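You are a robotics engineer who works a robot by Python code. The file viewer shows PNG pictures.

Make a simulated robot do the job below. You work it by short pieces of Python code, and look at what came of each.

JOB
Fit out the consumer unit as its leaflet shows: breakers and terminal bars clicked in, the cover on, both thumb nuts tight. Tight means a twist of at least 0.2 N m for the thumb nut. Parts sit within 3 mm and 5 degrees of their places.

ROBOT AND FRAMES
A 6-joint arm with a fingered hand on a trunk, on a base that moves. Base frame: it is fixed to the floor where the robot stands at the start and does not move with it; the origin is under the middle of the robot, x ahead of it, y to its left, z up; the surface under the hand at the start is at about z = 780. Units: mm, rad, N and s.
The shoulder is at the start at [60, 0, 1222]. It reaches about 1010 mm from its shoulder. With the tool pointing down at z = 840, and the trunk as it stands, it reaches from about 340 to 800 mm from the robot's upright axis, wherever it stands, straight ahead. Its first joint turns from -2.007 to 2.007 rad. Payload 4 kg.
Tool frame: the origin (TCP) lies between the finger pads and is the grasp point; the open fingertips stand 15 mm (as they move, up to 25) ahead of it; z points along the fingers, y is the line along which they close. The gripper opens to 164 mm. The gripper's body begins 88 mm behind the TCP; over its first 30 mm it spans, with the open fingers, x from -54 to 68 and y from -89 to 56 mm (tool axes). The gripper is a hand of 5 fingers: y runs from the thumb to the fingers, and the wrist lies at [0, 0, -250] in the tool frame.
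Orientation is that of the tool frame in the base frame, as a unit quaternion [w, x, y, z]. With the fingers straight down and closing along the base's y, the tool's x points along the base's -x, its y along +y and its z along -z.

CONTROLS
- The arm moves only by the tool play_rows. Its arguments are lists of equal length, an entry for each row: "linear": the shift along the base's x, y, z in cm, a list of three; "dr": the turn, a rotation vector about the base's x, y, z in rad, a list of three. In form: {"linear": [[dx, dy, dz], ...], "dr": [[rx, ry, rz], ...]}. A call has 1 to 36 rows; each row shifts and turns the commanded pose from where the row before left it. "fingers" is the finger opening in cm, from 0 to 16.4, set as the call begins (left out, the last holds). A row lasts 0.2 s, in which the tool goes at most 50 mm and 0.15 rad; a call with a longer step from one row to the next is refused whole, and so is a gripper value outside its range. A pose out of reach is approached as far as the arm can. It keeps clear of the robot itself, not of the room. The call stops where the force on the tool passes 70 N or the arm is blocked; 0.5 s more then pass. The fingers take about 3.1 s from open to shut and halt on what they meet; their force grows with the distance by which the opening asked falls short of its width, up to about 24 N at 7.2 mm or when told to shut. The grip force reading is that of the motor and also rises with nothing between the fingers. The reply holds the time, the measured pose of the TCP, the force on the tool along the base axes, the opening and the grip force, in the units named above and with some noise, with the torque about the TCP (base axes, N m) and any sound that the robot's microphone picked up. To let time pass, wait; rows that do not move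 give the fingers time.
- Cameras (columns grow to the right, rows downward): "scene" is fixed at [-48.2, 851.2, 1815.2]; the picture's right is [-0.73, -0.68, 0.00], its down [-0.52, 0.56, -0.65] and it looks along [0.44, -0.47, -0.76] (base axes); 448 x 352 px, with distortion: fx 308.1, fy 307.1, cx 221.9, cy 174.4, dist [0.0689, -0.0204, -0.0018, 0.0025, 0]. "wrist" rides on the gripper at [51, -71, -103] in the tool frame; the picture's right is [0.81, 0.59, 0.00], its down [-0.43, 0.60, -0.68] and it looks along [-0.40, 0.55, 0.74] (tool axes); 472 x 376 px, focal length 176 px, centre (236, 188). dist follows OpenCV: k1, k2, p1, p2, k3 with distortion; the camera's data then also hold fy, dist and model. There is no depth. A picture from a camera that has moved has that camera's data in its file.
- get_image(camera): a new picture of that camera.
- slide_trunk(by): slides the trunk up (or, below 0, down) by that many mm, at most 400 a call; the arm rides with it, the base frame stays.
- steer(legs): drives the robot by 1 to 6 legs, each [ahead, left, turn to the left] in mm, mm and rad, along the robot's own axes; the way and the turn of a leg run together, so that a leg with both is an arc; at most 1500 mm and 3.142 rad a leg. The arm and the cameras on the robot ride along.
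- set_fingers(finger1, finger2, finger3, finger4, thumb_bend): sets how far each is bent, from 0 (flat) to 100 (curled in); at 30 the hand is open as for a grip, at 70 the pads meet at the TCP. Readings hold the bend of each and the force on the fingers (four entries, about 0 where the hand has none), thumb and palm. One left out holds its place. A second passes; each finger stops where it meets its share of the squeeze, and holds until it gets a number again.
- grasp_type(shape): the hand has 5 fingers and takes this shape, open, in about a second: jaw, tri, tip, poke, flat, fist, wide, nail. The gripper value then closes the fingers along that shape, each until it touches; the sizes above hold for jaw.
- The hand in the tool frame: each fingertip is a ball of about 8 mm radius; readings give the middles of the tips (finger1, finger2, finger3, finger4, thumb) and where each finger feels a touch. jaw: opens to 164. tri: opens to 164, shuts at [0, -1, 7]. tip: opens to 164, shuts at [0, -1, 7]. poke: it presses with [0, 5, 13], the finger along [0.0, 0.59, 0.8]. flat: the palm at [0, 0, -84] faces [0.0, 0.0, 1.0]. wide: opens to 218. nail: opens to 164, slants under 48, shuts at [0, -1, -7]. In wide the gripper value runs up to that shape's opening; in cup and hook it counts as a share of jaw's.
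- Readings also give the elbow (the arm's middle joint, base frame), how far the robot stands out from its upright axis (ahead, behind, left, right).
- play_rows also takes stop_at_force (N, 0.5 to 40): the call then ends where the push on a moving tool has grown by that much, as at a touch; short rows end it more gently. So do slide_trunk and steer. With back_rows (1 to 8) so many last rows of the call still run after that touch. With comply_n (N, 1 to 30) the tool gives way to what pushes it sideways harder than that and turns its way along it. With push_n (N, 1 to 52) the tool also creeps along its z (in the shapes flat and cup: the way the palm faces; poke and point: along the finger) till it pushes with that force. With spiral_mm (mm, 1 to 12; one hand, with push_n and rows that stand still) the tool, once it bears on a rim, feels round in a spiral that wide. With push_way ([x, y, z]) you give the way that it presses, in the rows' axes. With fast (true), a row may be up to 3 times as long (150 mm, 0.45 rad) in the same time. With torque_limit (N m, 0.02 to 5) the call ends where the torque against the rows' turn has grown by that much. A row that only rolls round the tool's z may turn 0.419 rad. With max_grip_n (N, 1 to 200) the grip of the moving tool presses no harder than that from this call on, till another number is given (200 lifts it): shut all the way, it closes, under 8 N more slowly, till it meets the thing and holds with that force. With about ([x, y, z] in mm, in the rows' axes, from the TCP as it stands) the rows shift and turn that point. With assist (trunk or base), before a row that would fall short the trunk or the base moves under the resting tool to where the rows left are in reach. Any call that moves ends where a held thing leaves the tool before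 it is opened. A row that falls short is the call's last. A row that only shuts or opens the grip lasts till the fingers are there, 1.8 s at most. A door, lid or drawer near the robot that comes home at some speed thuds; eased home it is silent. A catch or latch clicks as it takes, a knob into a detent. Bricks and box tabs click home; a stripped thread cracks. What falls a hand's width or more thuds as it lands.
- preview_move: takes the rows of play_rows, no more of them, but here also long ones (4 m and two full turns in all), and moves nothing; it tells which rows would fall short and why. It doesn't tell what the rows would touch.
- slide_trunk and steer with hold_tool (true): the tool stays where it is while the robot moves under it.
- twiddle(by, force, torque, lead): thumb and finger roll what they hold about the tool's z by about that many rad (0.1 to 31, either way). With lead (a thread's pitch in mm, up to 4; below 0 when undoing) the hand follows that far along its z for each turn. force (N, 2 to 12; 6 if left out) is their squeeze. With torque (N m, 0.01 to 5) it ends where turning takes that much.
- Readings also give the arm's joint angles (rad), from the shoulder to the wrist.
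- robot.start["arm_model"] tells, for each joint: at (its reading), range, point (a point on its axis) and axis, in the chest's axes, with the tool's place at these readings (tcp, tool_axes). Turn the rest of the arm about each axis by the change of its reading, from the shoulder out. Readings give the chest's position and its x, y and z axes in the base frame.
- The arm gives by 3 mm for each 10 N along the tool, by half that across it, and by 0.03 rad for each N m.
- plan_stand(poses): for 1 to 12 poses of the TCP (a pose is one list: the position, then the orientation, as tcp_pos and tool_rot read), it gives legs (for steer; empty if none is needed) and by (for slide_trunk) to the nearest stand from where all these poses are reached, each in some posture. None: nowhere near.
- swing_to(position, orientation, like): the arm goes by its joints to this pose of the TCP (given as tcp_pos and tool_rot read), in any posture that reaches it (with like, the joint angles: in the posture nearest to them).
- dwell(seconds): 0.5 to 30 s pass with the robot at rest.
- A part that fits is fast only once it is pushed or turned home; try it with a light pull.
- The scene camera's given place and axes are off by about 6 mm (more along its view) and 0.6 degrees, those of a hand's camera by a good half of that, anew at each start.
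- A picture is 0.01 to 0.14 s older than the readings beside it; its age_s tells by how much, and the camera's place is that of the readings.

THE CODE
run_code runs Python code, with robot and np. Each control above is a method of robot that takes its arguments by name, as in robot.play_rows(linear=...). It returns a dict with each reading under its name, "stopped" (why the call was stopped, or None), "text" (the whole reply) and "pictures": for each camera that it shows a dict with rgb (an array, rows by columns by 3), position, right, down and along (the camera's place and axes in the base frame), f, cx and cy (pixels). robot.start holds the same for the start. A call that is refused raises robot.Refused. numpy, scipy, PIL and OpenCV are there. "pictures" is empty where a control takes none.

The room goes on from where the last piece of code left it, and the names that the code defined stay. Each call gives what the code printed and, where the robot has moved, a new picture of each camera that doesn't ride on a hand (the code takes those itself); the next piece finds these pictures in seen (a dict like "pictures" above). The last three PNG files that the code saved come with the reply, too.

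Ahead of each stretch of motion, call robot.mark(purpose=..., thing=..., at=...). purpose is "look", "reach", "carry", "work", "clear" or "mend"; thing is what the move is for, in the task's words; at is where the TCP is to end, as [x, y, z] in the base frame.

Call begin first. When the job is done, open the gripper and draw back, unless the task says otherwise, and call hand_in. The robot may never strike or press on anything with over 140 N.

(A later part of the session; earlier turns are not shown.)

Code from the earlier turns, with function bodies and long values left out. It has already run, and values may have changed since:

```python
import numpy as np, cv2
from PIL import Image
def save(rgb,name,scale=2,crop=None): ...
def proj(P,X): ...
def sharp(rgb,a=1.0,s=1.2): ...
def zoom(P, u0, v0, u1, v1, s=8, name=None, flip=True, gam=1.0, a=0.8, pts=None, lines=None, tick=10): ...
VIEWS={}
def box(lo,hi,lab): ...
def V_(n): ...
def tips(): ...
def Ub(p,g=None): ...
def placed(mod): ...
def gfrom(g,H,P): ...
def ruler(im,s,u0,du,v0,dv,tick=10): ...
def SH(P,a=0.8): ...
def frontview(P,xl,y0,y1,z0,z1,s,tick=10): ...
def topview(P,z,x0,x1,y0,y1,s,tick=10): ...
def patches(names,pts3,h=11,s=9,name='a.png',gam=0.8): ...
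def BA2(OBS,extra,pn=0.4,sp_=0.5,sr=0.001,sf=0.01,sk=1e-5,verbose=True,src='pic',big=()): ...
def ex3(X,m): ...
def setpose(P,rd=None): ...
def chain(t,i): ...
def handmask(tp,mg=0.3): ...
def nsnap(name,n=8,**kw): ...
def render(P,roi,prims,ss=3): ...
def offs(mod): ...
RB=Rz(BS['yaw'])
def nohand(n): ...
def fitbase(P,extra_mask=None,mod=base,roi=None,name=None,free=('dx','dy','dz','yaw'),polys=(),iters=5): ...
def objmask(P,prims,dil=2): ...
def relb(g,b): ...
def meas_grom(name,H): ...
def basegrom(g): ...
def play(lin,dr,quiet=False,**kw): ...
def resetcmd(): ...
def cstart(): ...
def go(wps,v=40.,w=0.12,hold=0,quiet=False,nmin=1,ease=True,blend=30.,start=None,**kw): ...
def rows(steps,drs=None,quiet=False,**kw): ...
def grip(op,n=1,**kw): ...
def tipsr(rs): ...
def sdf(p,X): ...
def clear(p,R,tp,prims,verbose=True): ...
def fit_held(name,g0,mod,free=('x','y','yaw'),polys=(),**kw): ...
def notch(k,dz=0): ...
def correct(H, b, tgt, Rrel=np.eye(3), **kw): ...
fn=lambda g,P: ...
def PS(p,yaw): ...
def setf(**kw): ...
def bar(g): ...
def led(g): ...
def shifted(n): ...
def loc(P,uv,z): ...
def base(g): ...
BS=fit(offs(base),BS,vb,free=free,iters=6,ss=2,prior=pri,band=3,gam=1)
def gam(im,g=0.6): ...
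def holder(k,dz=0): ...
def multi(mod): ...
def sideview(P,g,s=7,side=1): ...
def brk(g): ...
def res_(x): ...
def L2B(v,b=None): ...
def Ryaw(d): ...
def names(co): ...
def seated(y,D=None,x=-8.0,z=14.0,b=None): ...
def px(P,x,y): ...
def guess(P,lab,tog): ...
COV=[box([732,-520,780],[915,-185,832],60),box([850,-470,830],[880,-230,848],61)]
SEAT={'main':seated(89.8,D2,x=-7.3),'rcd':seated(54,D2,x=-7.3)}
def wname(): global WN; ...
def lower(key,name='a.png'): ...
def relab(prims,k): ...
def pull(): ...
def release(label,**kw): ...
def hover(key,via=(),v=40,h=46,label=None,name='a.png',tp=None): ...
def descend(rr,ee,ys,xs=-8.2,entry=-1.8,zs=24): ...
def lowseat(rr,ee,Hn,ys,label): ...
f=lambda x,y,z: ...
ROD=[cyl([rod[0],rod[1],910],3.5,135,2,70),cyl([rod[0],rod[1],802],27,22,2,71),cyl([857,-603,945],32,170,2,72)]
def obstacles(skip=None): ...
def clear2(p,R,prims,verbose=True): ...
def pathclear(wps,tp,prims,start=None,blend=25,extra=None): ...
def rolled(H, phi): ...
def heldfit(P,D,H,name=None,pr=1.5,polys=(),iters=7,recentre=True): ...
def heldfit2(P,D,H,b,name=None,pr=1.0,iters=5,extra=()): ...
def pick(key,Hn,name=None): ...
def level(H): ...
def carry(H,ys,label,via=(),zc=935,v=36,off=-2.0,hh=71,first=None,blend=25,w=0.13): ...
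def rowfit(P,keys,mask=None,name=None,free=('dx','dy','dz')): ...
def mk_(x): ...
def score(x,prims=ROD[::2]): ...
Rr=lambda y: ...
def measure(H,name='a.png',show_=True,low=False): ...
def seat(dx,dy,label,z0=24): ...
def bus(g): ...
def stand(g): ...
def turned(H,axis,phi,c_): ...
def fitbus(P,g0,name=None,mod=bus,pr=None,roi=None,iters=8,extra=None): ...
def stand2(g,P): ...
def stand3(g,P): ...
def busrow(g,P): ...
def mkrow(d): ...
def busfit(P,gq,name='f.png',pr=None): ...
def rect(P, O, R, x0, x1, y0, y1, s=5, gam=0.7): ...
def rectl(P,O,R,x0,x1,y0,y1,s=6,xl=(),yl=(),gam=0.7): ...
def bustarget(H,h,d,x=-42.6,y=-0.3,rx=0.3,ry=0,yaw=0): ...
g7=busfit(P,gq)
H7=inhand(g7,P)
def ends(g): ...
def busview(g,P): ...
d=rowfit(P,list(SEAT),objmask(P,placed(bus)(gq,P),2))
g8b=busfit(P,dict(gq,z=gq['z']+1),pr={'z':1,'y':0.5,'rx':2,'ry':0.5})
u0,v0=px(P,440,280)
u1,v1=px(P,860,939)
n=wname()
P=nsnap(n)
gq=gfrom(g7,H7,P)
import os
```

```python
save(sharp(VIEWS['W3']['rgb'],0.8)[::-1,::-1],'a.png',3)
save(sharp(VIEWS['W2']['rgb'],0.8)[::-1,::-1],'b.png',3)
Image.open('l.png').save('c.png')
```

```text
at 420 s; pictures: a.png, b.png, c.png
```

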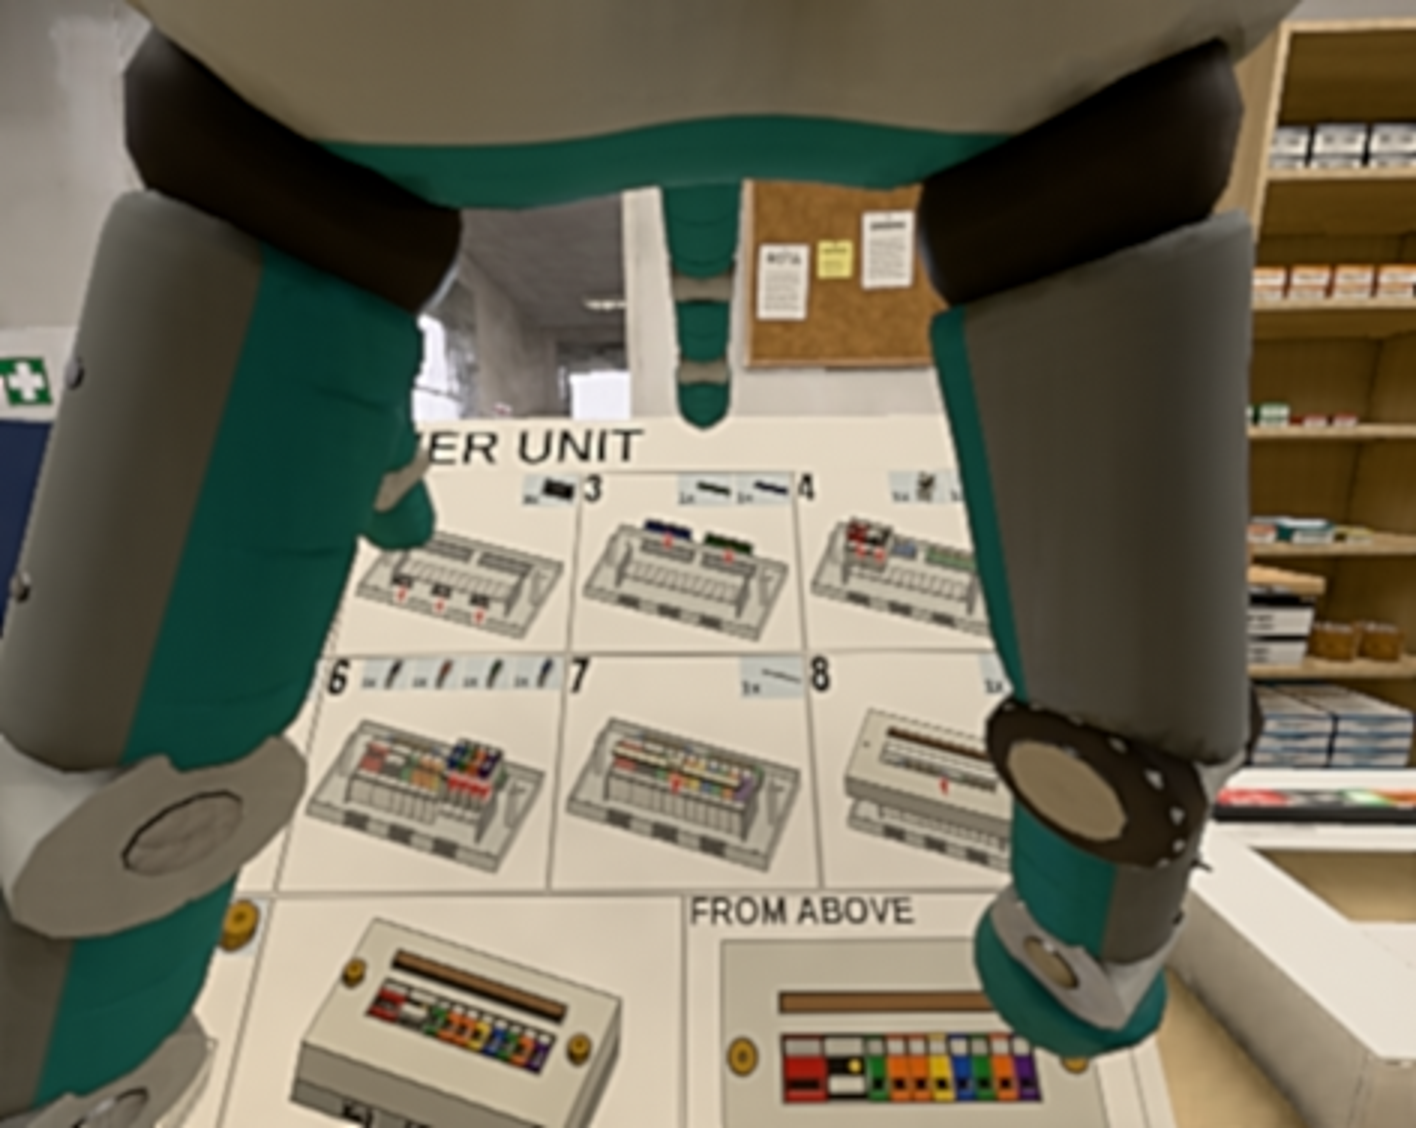

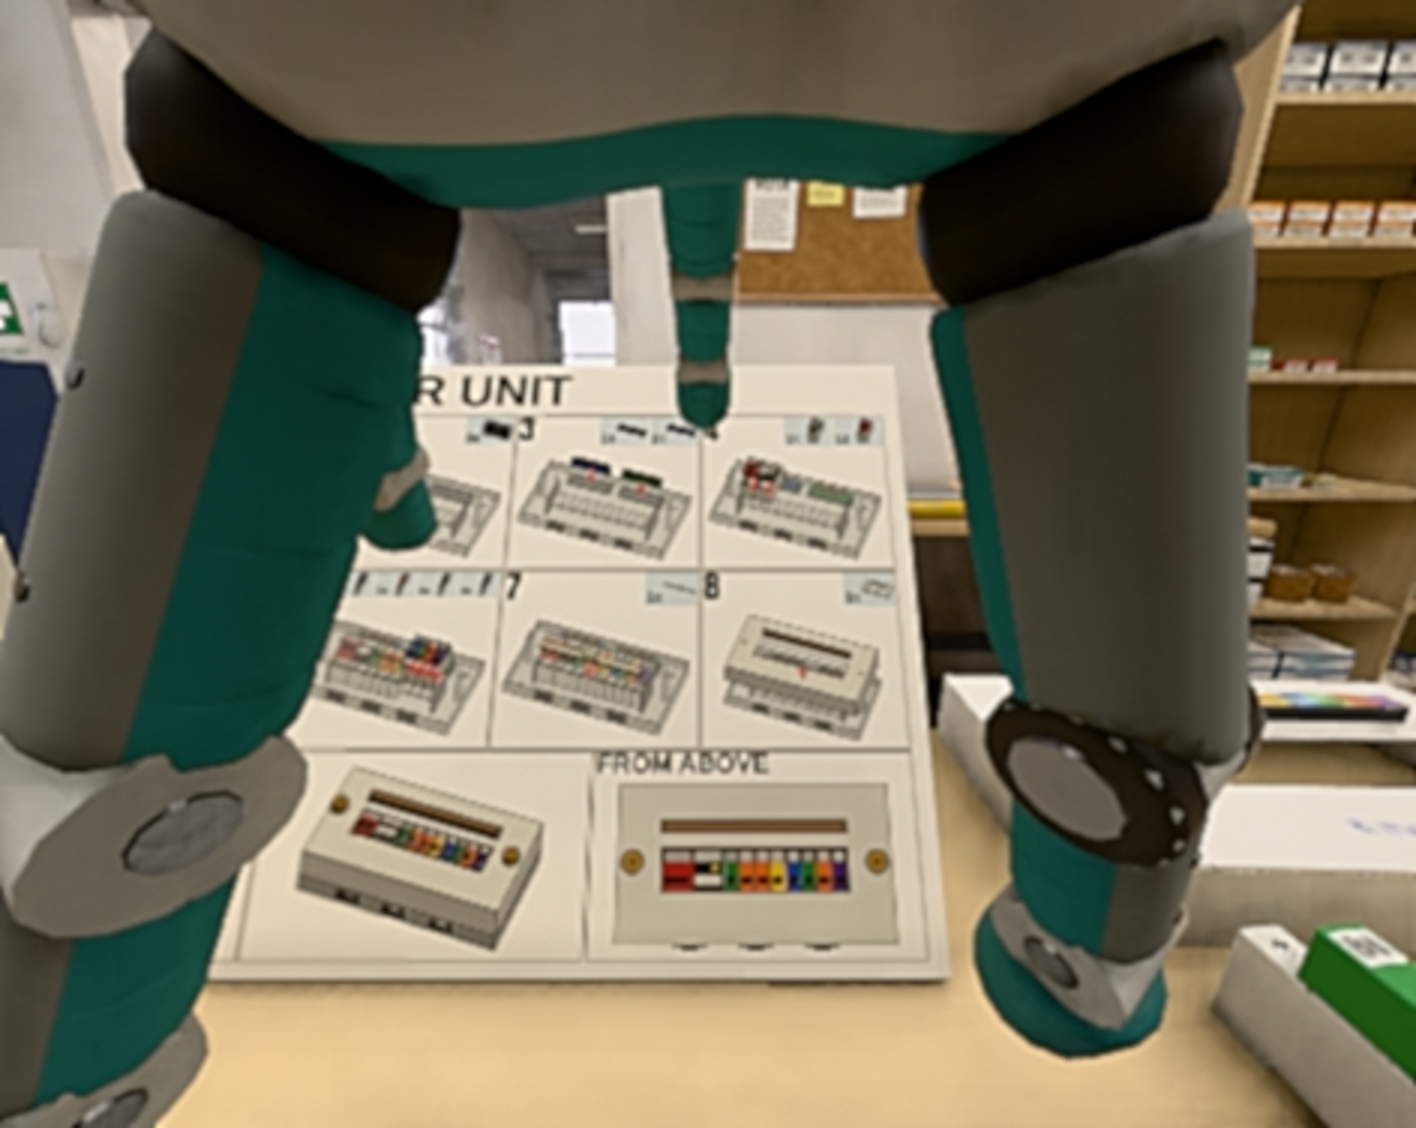

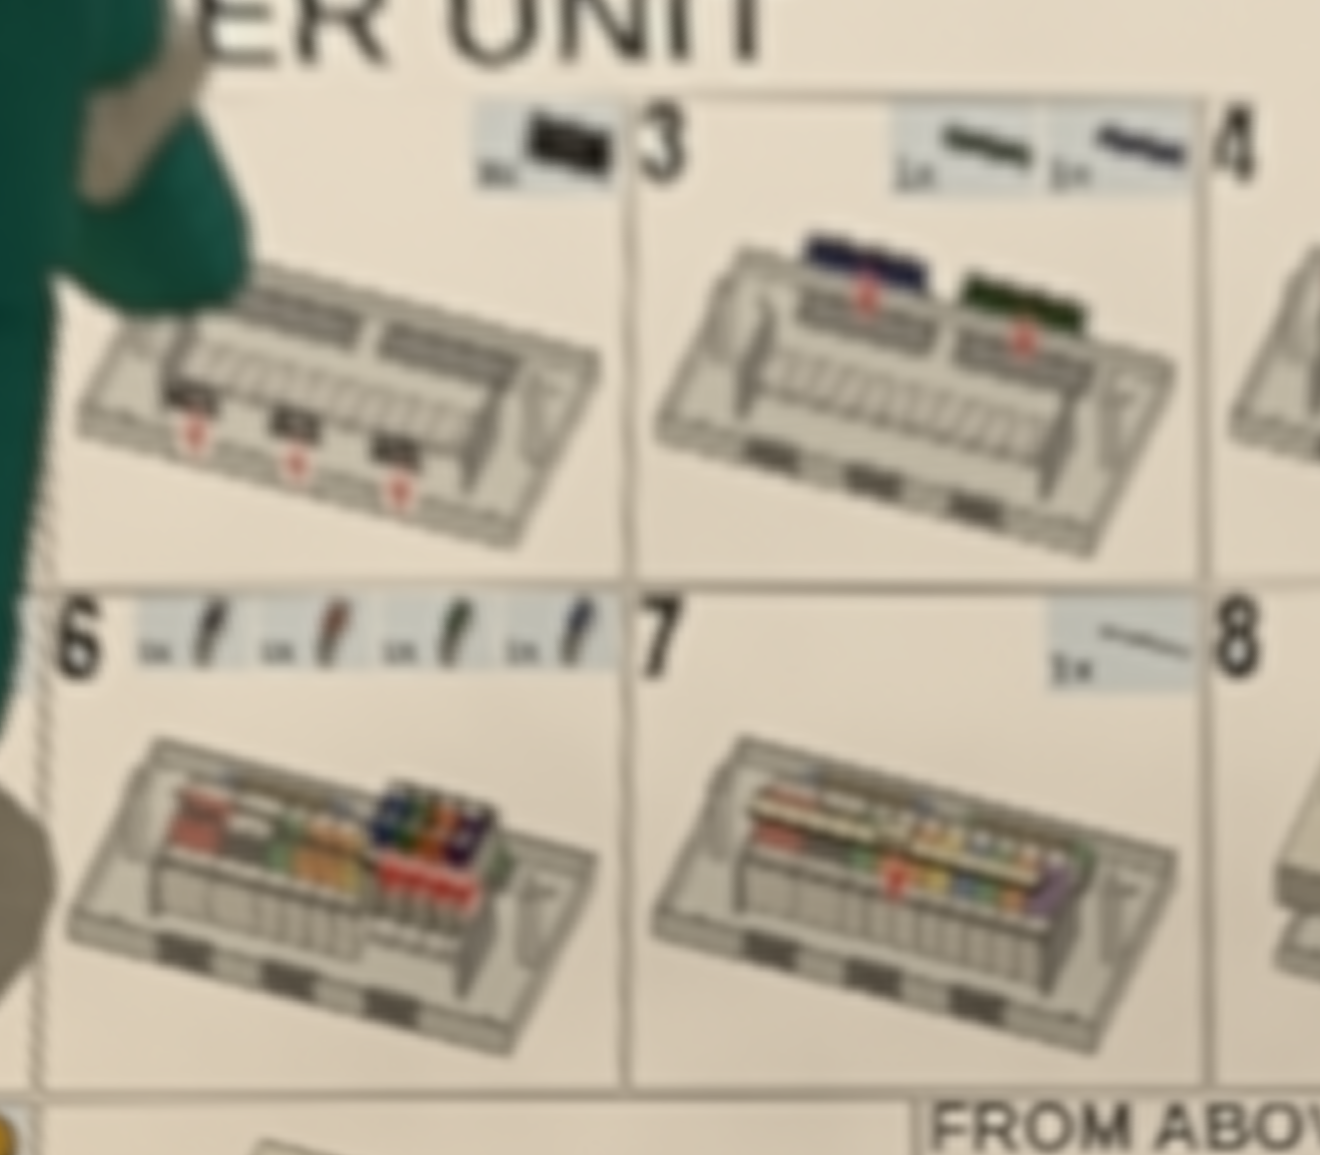

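```python
for k in ['W119','W120','W121','W122','W123']:
    Pv=VIEWS[k];s=Pv['st']
    L=lambda v:RB.T@(Pv['pt']+Pv['Rt']@np.array(v)-Ub([0,0,0]))
    a,b_=L(s['touch'][2]),L(s['touch'][4]);ta,tb=L(s['fingertips'][2]),L(s['fingertips'][4])
    print(k,'touch',a.round(1),b_.round(1),'mid',((a+b_)/2).round(1),'tipmid',((ta+tb)/2).round(1))
d=rowfit(P,list(SEAT),objmask(P,placed(bus)(gq,P),2));NROW=mkrow(d)
A=[]
for k in ['W121','W123']:
    Pv=V_(k);dd=rowfit(Pv,list(SEAT),objmask(Pv,placed(bus)(gfrom(g7,H7,Pv),Pv),2))
    for zz in (80,60.6,56.6):
        A.append(rectl(Pv,Ub(np.array([-42.6,0,zz])+dd),RB,-10,22,-125,-55,s=7,xl=(13.4,) if zz==80 else (6,-6),yl=(-108.3,-90.5,-72.5),gam=1.0))
Image.fromarray(np.vstack([np.hstack(A[:3]),np.hstack(A[3:])])).save('z.png')
zoom(P,240,205,295,262,16,'z2.png',gam=1.2)
```

```text
W119 touch [-43.2 -11.8  92.8] [-42.1  12.6  92.9] mid [-42.7   0.4  92.9] tipmid [-42.9  -0.3  93.9]
W120 touch [-42.8 -10.8  87.5] [-43.1  14.2  87.5] mid [-42.9   1.7  87.5] tipmid [-43.1   0.9  88.4]
W121 touch [-44.8 -10.7  72.8] [-44.9  12.2  73.1] mid [-44.8   0.8  72.9] tipmid [-44.2   0.4  73.3]
W122 touch [-45.5 -12.2  70.4] [-42.8  14.2  70.5] mid [-44.2   1.   70.4] tipmid [-44.    0.9  72.2]
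W123 touch [-43.7 -12.5  67.1] [-42.8  15.9  68.7] mid [-43.3   1.7  67.9] tipmid [-43.4   1.8  71.9]
dx=-0.52(0.01) dy=-0.65(0.01) dz=1.62(0.02) rms 8.3
row offset local [-0.56 -0.62  1.62]
dx=-1.22(0.01) dy=-1.28(0.01) dz=2.08(0.02) rms 8.3
row offset local [-1.3  -1.21  2.08]
dx=-0.52(0.01) dy=-0.65(0.01) dz=1.62(0.02) rms 8.3
row offset local [-0.56 -0.62  1.62]
at 420 s; pictures: z.png, z2.png
```

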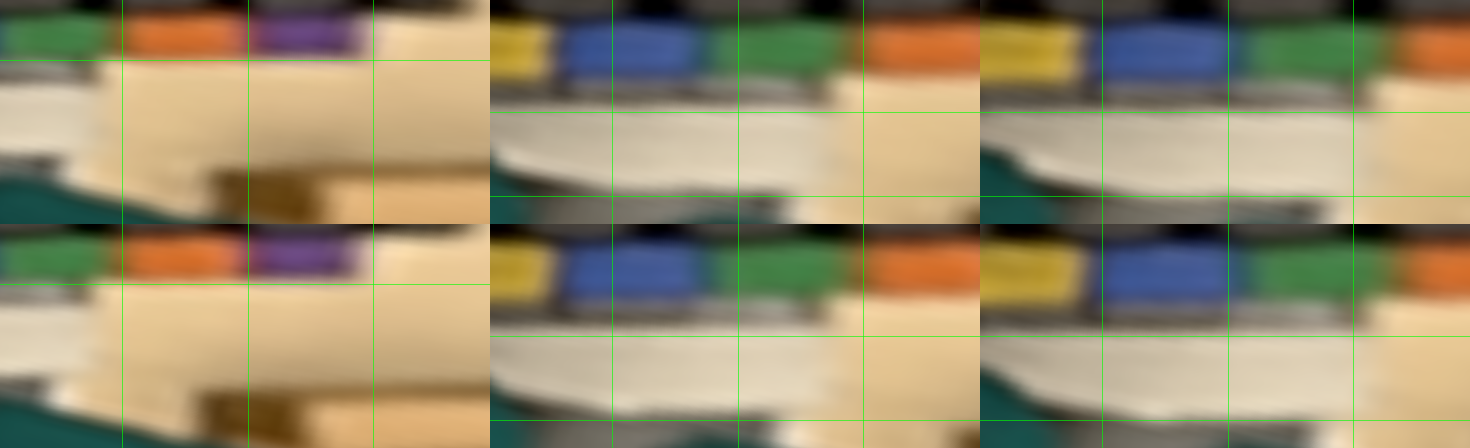

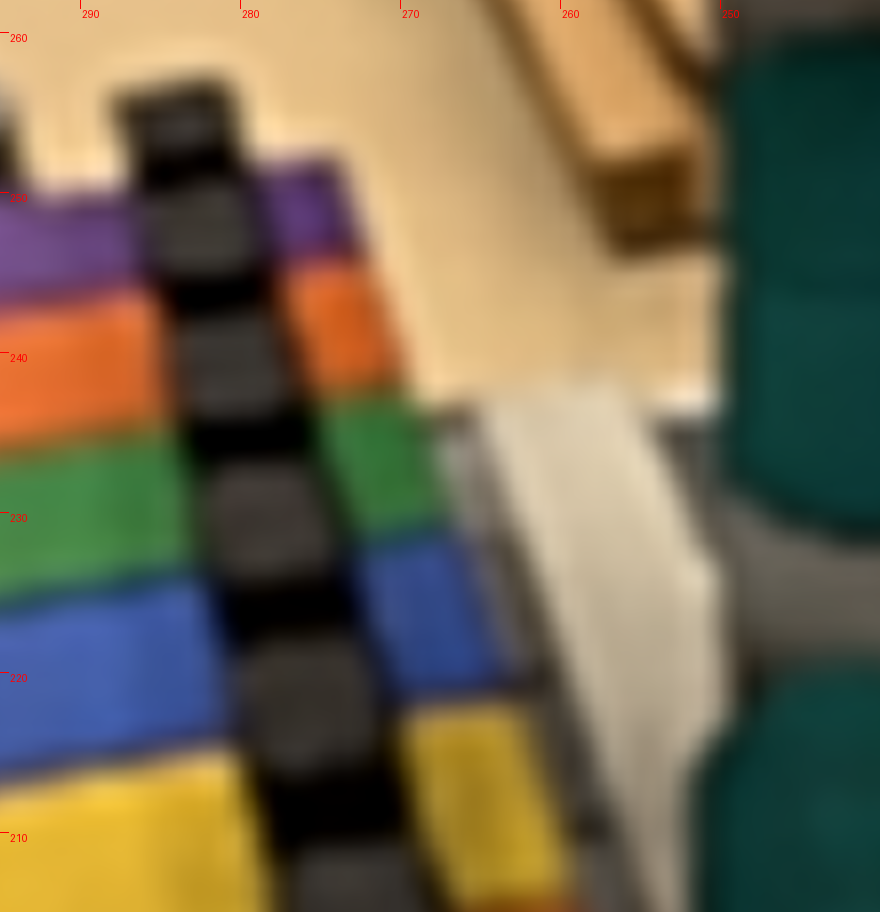

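```python
robot.mark(purpose='work',thing='busbar',at=[505,-52,861])
r=rows([[0,0,2]]*4+[[0,0,0]]*3);tips()
n=wname();P=nsnap(n);print(n)
gq=gfrom(g7,H7,P);relb(gq,BS)
def hmid(Pv):
    s=Pv['st'];L=lambda v:RB.T@(Pv['pt']+Pv['Rt']@np.array(v)-Ub([0,0,0]))
    a,b_=L(s['touch'][2]),L(s['touch'][4]);ta,tb=L(s['fingertips'][2]),L(s['fingertips'][4])
    print('touch',a.round(1),b_.round(1),'mid',((a+b_)/2).round(1),'tipmid',((ta+tb)/2).round(1))
hmid(P)
```

```text
t 421.1 pos [504.5 -50.9 857.8] rd [505.2, -50.3, 857.8] yaw -156.9 z [ 0.016 -0.043 -0.999] F [-0.5, 1.1, 1.0] M [-0.04, 0.0, 0.0] open 100.9 grip 5.6  
   > mean force: [-0.14, 1.21, 1.36]
   > touch: [-, -, [-12.1, 16.3, 9.0], -, [-2.8, -4.8, 6.5]]
tips [[112.8, -36.1, -11.3], [68.8, 94.7, -10.1], [-12.8, 21.3, 7.0], [-112.5, -36.5, -11.1], [-0.5, -11.0, 5.0]] bend [1.0, 1.0, 61.0, 0.0, 67.0] ff [0.1, 0.1, 6.1, 0.0, 5.6, 0.0]
W124
in base frame [-43.89   0.56  55.  ] rx ry yaw [ 0.13  2.07 -0.13]
touch [-45.7 -10.7  69.3] [-44.   12.4  70.8] mid [-44.9   0.8  70.1] tipmid [-44.3   1.7  71.8]
at 421 s; pictures: scene, w.png
```

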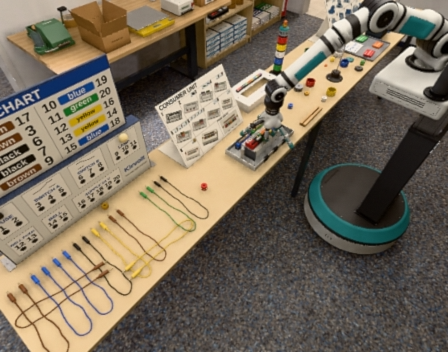

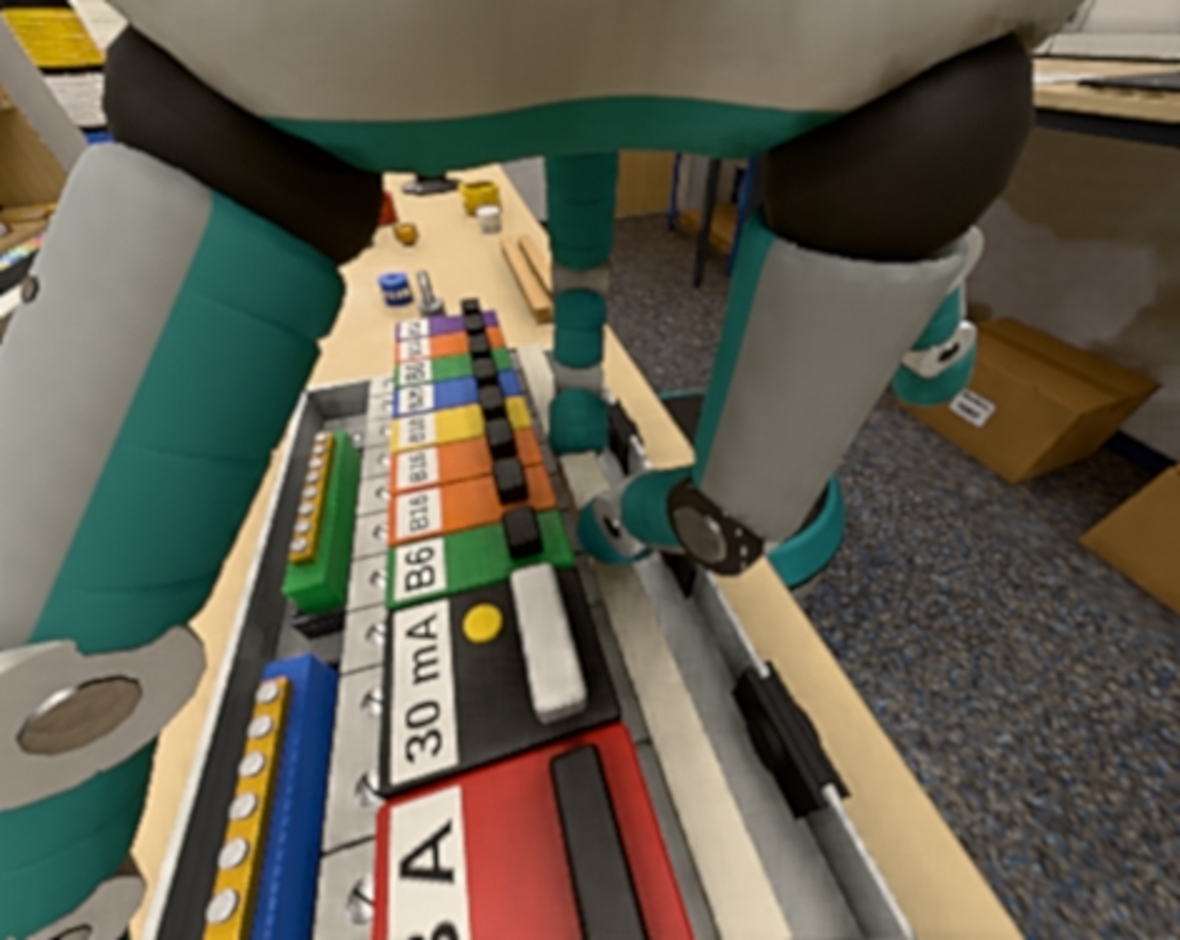

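```python
r=rows([[0,0,1.5]]*3+[[0,0,0]]*3);tips()
n=wname();P=nsnap(n);print(n)
gq=gfrom(g7,H7,P);relb(gq,BS);hmid(P)
```

```text
t 422.4 pos [504.5 -51.1 862. ] rd [504.7, -51.3, 862.5] yaw -156.8 z [ 0.015 -0.042 -0.999] F [-0.8, -0.2, -1.1] M [0.02, 0.0, -0.01] open 100.9 grip 4.8  
   > mean force: [0.71, 0.0, -0.57]
   > touch: [-, -, [-10.8, 17.4, 6.7], -, [-1.9, -5.1, 6.3]]
tips [[112.8, -36.1, -11.3], [68.8, 94.7, -10.1], [-13.1, 22.9, 7.2], [-112.5, -36.5, -11.1], [-0.5, -11.0, 5.0]] bend [1.0, 1.0, 61.0, 0.0, 67.0] ff [0.0, 0.0, 4.3, 0.1, 4.2, 0.0]
W125
in base frame [-43.91   0.33  59.19] rx ry yaw [ 0.16  2.14 -0.09]
touch [-44.1 -11.5  75.9] [-43.3  12.7  75.2] mid [-43.7   0.6  75.5] tipmid [-44.2   0.7  75.9]
at 422 s; pictures: scene, w.png
```

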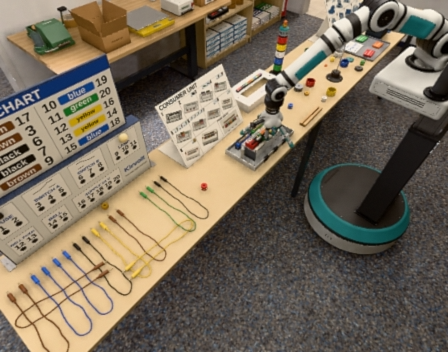

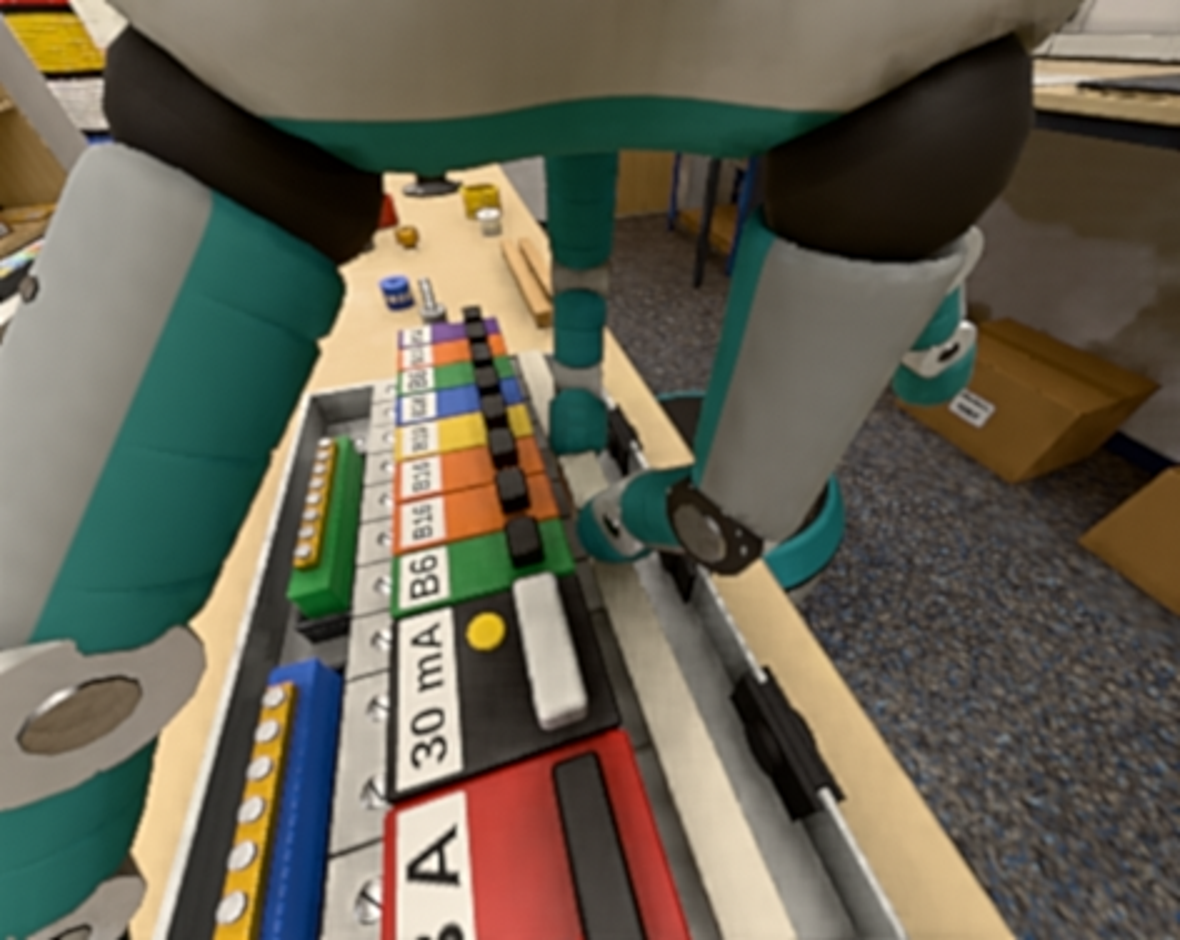

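```python
robot.mark(purpose='work',thing='busbar',at=[505,-53,858])
sh=RB@np.array([0.7,-1.6,0])
r=rows([sh*0.6,sh*0.4+[0,0,-0.5],[0,0,-1.5],[0,0,-1.5],[0,0,0]]);tips()
n=wname();P=nsnap(n,show_=False);hmid(P)
if 'snap' not in r['text']:
    r=rows([[0,0,0]]*8,push_n=20,push_way=[0,0,-1]);tips()
n=wname();P=nsnap(n);print(n);hmid(P)
```

```text
t 423.8 pos [505.9 -53.3 858.6] rd [506.5, -52.4, 858.8] yaw -156.8 z [ 0.016 -0.043 -0.999] F [0.1, 0.3, 0.8] M [-0.08, 0.04, 0.01] open 100.5 grip 3.9  
   > touch: [-, -, [-11.8, 17.8, 9.5], -, [-1.9, -5.4, 6.3]]
tips [[112.8, -36.1, -11.3], [68.8, 94.7, -10.1], [-13.2, 22.9, 7.9], [-112.5, -36.5, -11.1], [0.0, -9.4, 6.8]] bend [1.0, 1.0, 60.0, 0.0, 68.0] ff [0.0, 0.0, 5.1, 0.1, 3.7, 0.0]
touch [-43.6 -14.6  69.7] [-42.2  10.7  71.9] mid [-42.9  -1.9  70.8] tipmid [-42.5  -2.3  71.4]
t 425.5 pos [505.2 -52.1 858. ] rd [504.7, -51.9, 858.1] yaw -156.9 z [ 0.016 -0.051 -0.999] F [-3.2, -2.4, 18.4] M [-0.45, 0.15, -0.02] open 101.0 grip 12.4  
   > mean force: [-1.8, -2.07, 16.07]
   > touch: [-, -, [-15.1, 20.4, 14.1], -, [-1.0, -6.1, 8.7]]
tips [[112.8, -36.1, -11.3], [68.8, 94.7, -10.1], [-12.3, 23.3, 6.2], [-112.5, -36.5, -11.1], [0.2, -8.8, 4.7]] bend [1.0, 1.0, 60.0, 0.0, 68.0] ff [0.0, 0.1, 18.3, 0.1, 6.7, 0.0]
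W127
touch [-46.4 -17.2  64.8] [-42.1  12.8  68.8] mid [-44.3  -2.2  66.8] tipmid [-42.4  -1.3  72.7]
at 426 s; pictures: scene, w.png
```

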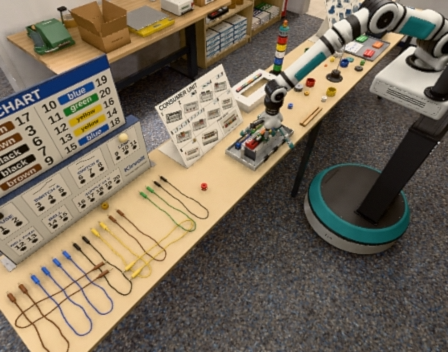

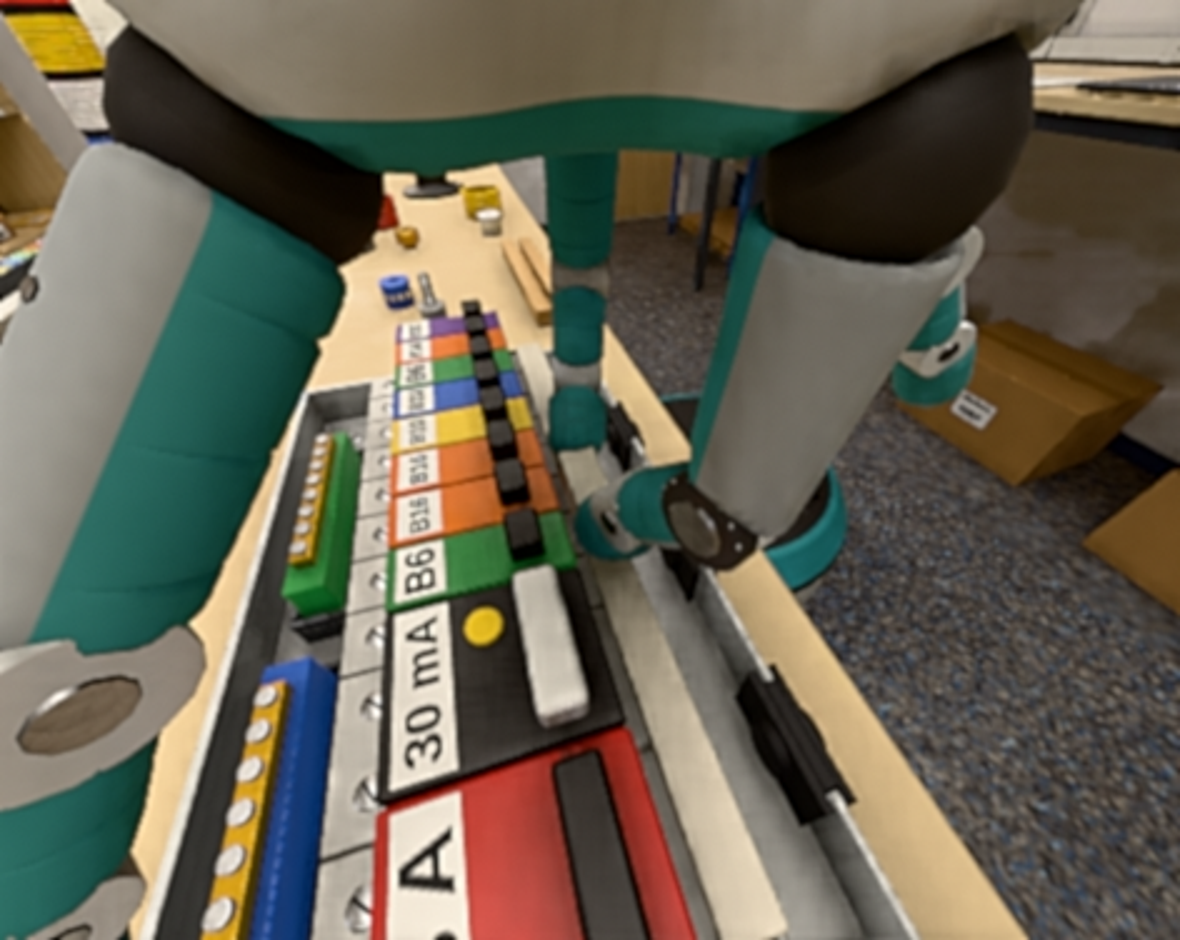

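```python
gq=gfrom(g7,H7,P)
d=rowfit(P,list(SEAT),objmask(P,placed(bus)(gq,P),2));NROW=mkrow(d)
A=[]
for (ya,yb) in ((-125,-55),(55,125)):
    B=[]
    for zz in (80,60.6,56.6):
        B.append(rectl(P,Ub(np.array([-42.6,0,zz])+d),RB,-10,26,ya,yb,s=7,xl=(13.4,) if zz==80 else (6,-6),yl=(-108.3,-90.5,-72.5,71.9,107.7,100),gam=0.9))
    A.append(np.hstack(B))
Image.fromarray(np.vstack(A)).save('z.png')
zoom(P,140,0,230,75,12,'z2.png',gam=0.9)
```

```text
dx=-0.68(0.01) dy=-0.54(0.01) dz=1.34(0.02) rms 8.4
row offset local [-0.71 -0.49  1.34]
at 426 s; pictures: z.png, z2.png
```

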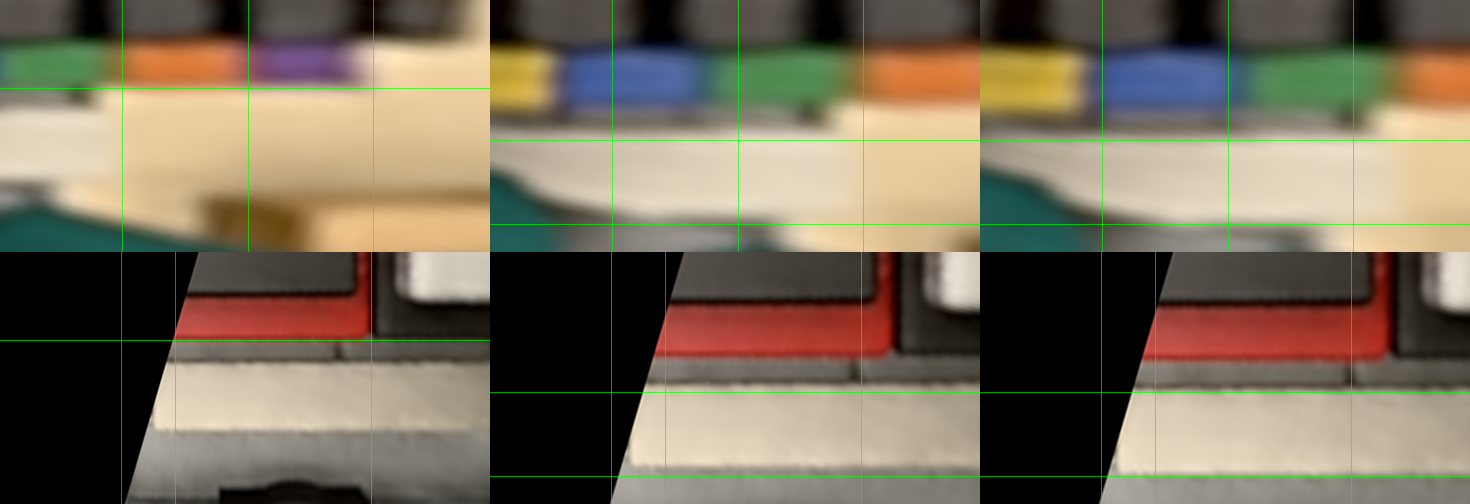

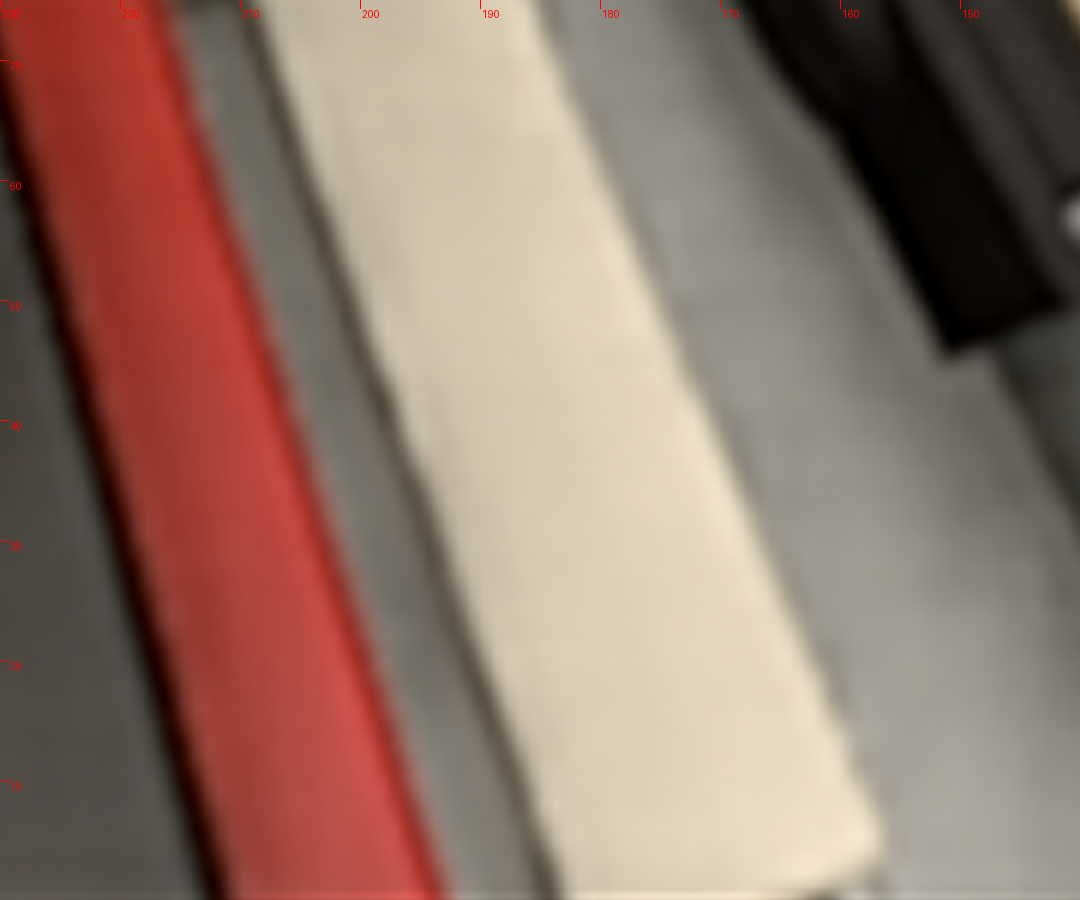

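```python
print(COV);print(ROD)
cp=np.array([[x,y,830] for x in np.linspace(740,905,6) for y in np.linspace(-505,-190,9)])
res_=[]
for k,Pv in VIEWS.items():
    if 'hand' not in Pv: 
        try: Pv['hand']=handmask(Pv['tips'])
        except Exception as e: continue
    Pv=V_(k);dep=(cp-Pv['position'])@np.array(Pv['along']);q=proj(Pv,cp);okk=(dep>20)&(q[:,0]>0)&(q[:,0]<471)&(q[:,1]>0)&(q[:,1]<375)
    vis=[not Pv['hand'][int(v),int(u)] for (u,v) in q[okk]]
    if sum(vis)>10: res_.append((k,int(sum(vis)),int(np.linalg.norm(cp.mean(0)-Pv['position'])),Pv['position'].round().tolist()))
for x in sorted(res_,key=lambda t:-t[1]/t[2]**2)[:20]: print(x)
```

```text
[{'t': 'b', 'c': array([ 823.5, -352.5,  806. ]), 'h': array([ 91.5, 167.5,  26. ]), 'R': array([[1., 0., 0.],
       [0., 1., 0.],
       [0., 0., 1.]]), 'lab': 60}, {'t': 'b', 'c': array([ 865., -350.,  839.]), 'h': array([ 15., 120.,   9.]), 'R': array([[1., 0., 0.],
       [0., 1., 0.],
       [0., 0., 1.]]), 'lab': 61}]
[{'t': 'c', 'c': array([ 585.71813131, -798.29934339,  910.        ]), 'r': 3.5, 'hl': 135, 'R': array([[1., 0., 0.],
       [0., 1., 0.],
       [0., 0., 1.]]), 'lab': 70}, {'t': 'c', 'c': array([ 585.71813131, -798.29934339,  802.        ]), 'r': 27, 'hl': 22, 'R': array([[1., 0., 0.],
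       [0., 1., 0.],
       [0., 0., 1.]]), 'lab': 71}, {'t': 'c', 'c': array([ 857., -597.,  945.]), 'r': 30, 'hl': 170, 'R': array([[1., 0., 0.],
       [0., 1., 0.],
       [0., 0., 1.]]), 'lab': 72}]
('W79', 27, 268, [579.0, -333.0, 942.0])
('W78', 26, 267, [579.0, -333.0, 939.0])
('W61', 28, 290, [583.0, -229.0, 943.0])
('W60', 27, 288, [584.0, -229.0, 941.0])
('W77', 26, 293, [575.0, -331.0, 988.0])
('W59', 28, 308, [586.0, -228.0, 987.0])
('W66', 43, 385, [473.0, -302.0, 986.0])
('W67', 37, 366, [477.0, -303.0, 943.0])
('W68', 36, 366, [477.0, -303.0, 944.0])
('W82', 42, 397, [476.0, -231.0, 987.0])
('W83', 37, 380, [479.0, -229.0, 942.0])
('W84', 36, 380, [479.0, -228.0, 943.0])
('W58', 44, 423, [468.0, -266.0, 1047.0])
('W71', 25, 355, [511.0, -414.0, 988.0])
('W72', 19, 332, [515.0, -410.0, 941.0])
('W73', 19, 333, [515.0, -410.0, 943.0])
('W91', 33, 482, [485.0, -77.0, 1044.0])
('W96', 31, 469, [484.0, -95.0, 1037.0])
('W32', 19, 410, [535.0, -68.0, 914.0])
('W34', 19, 410, [533.0, -68.0, 913.0])
at 426 s; pictures: none, as the robot has not moved
```

```python
def cropshow(k,name,pts,s=4,m=15):
    Pv=V_(k);q=proj(Pv,pts);u0,v0=np.clip(q.min(0)-m,0,[471,375]);u1,v1=np.clip(q.max(0)+m,0,[471,375])
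    s=min(1400/(u1-u0),900/(v1-v0))
    zoom(Pv,int(u0),int(v0),int(u1),int(v1),s,name,gam=1.2)
cc=np.array([[x,y,z] for x in (735,910) for y in (-510,-185) for z in (780,850)])
cropshow('W66','a.png',cc);cropshow('W79','b.png',cc);cropshow('W61','c.png',cc)
```

```text
at 426 s; pictures: a.png, b.png, c.png
```

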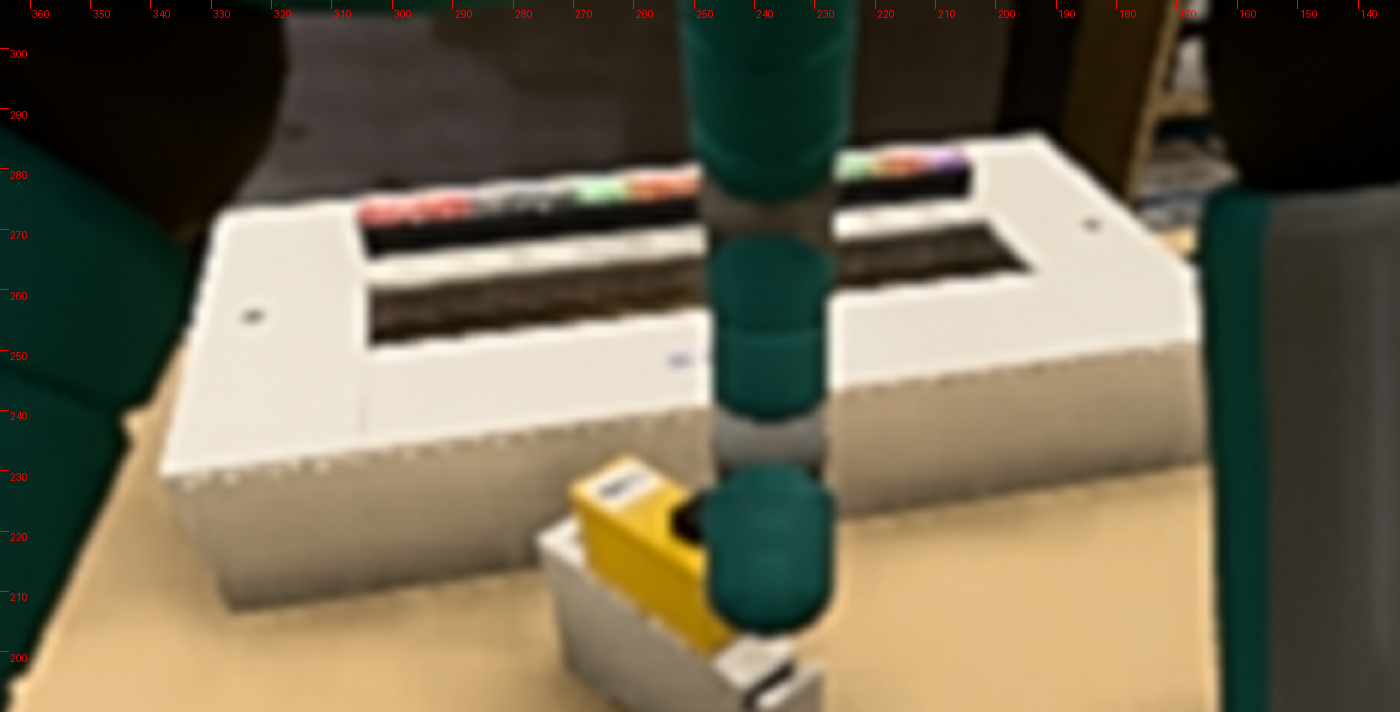

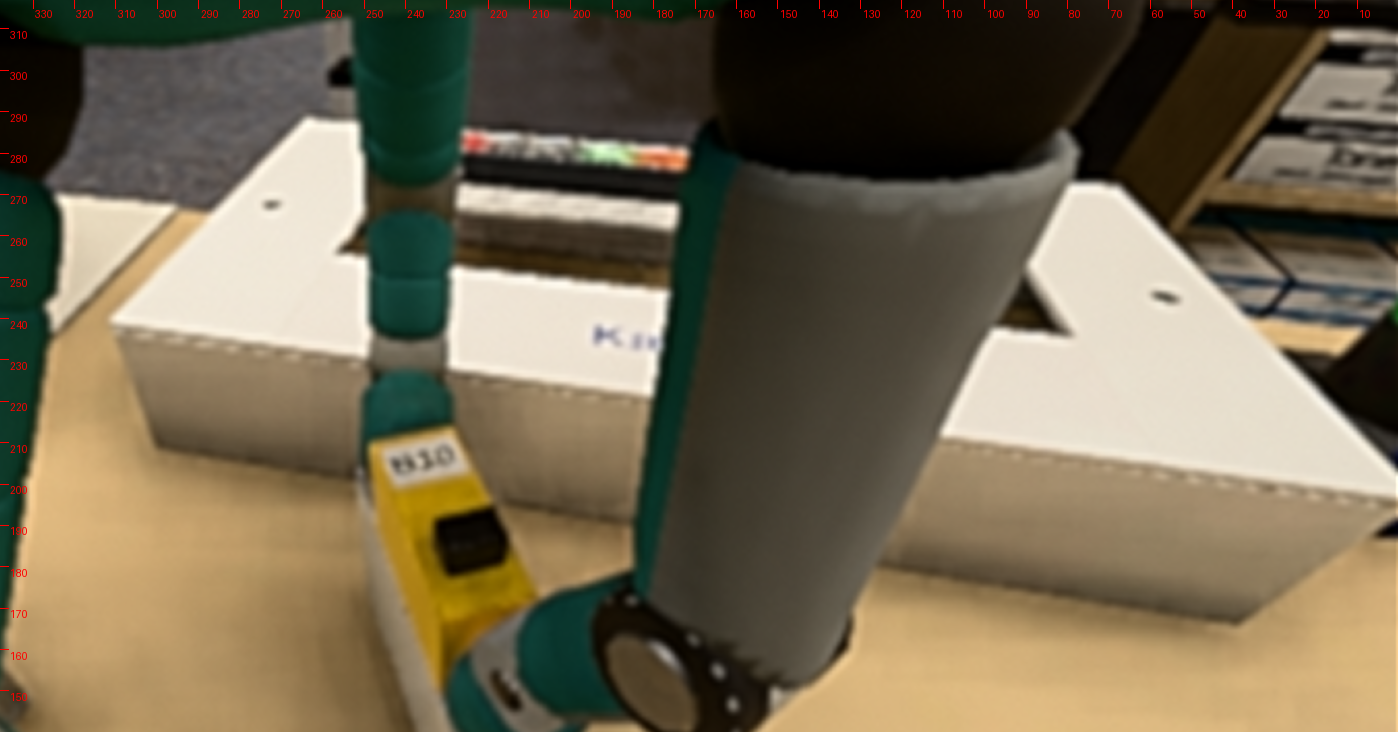

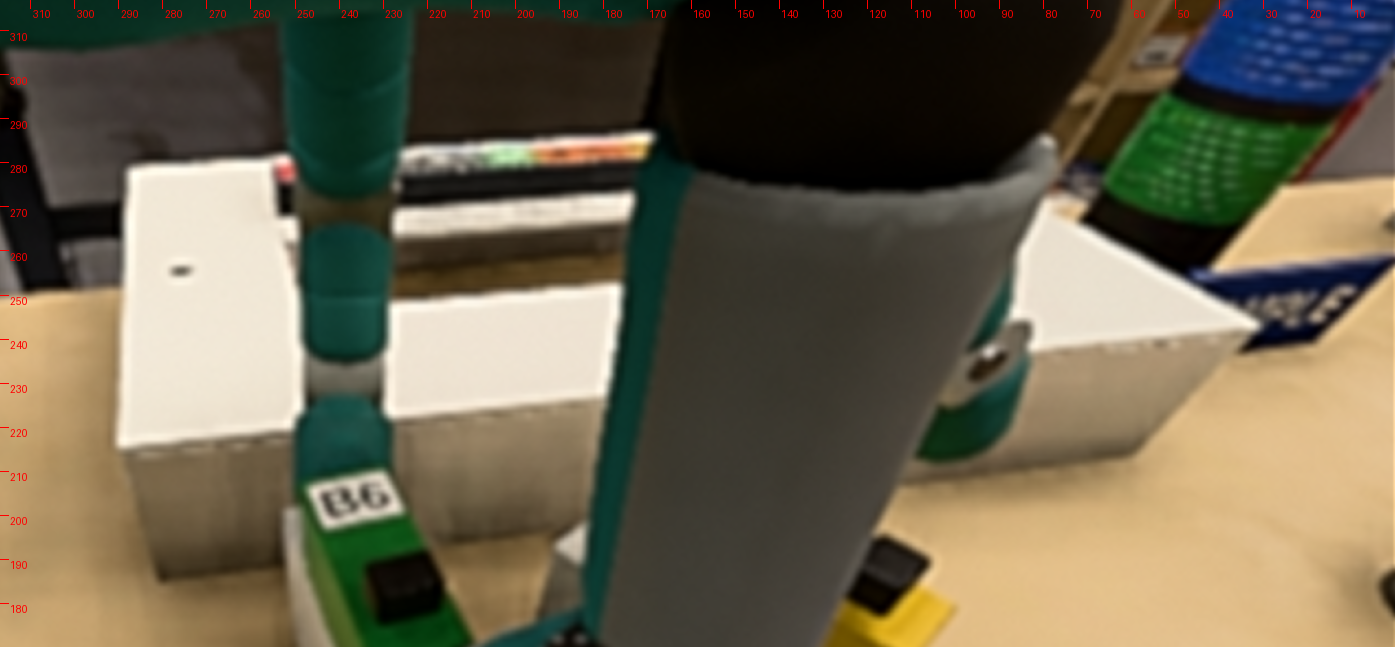

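```python
def cover(g):
    W,L,Hh,t=g['W']/2,g['L']/2,g['H'],2.0
    wx0,wx1,wl=g['wx']-g['ww']/2,g['wx']+g['ww']/2,g['wl']/2
    Pm=[box([-W,-L,Hh-t],[wx0,L,Hh],1),box([wx1,-L,Hh-t],[W,L,Hh],1),box([wx0,wl,Hh-t],[wx1,L,Hh],1),box([wx0,-L,Hh-t],[wx1,-wl,Hh],1),
        box([-W,-L,0],[-W+t,L,Hh-t],1),box([W-t,-L,0],[W,L,Hh-t],1),box([-W+t,-L,0],[W-t,-L+t,Hh-t],1),box([-W+t,L-t,0],[W-t,L,Hh-t],1),
        box([g['bx']-g['bw']/2,-g['bl']/2,Hh],[g['bx']+g['bw']/2,g['bl']/2,Hh+g['bh']],2)]
    return Pm
def coverv(g):
    W,L,Hh=g['W']/2,g['L']/2,g['H'];t=2.
    wx0,wx1,wl=g['wx']-g['ww']/2,g['wx']+g['ww']/2,g['wl']/2
    return cover(g)+[box([wx0,-wl,Hh-t-0.1],[wx1,wl,Hh-t],5)]
```

```text
at 426 s; pictures: none, as the robot has not moved
```

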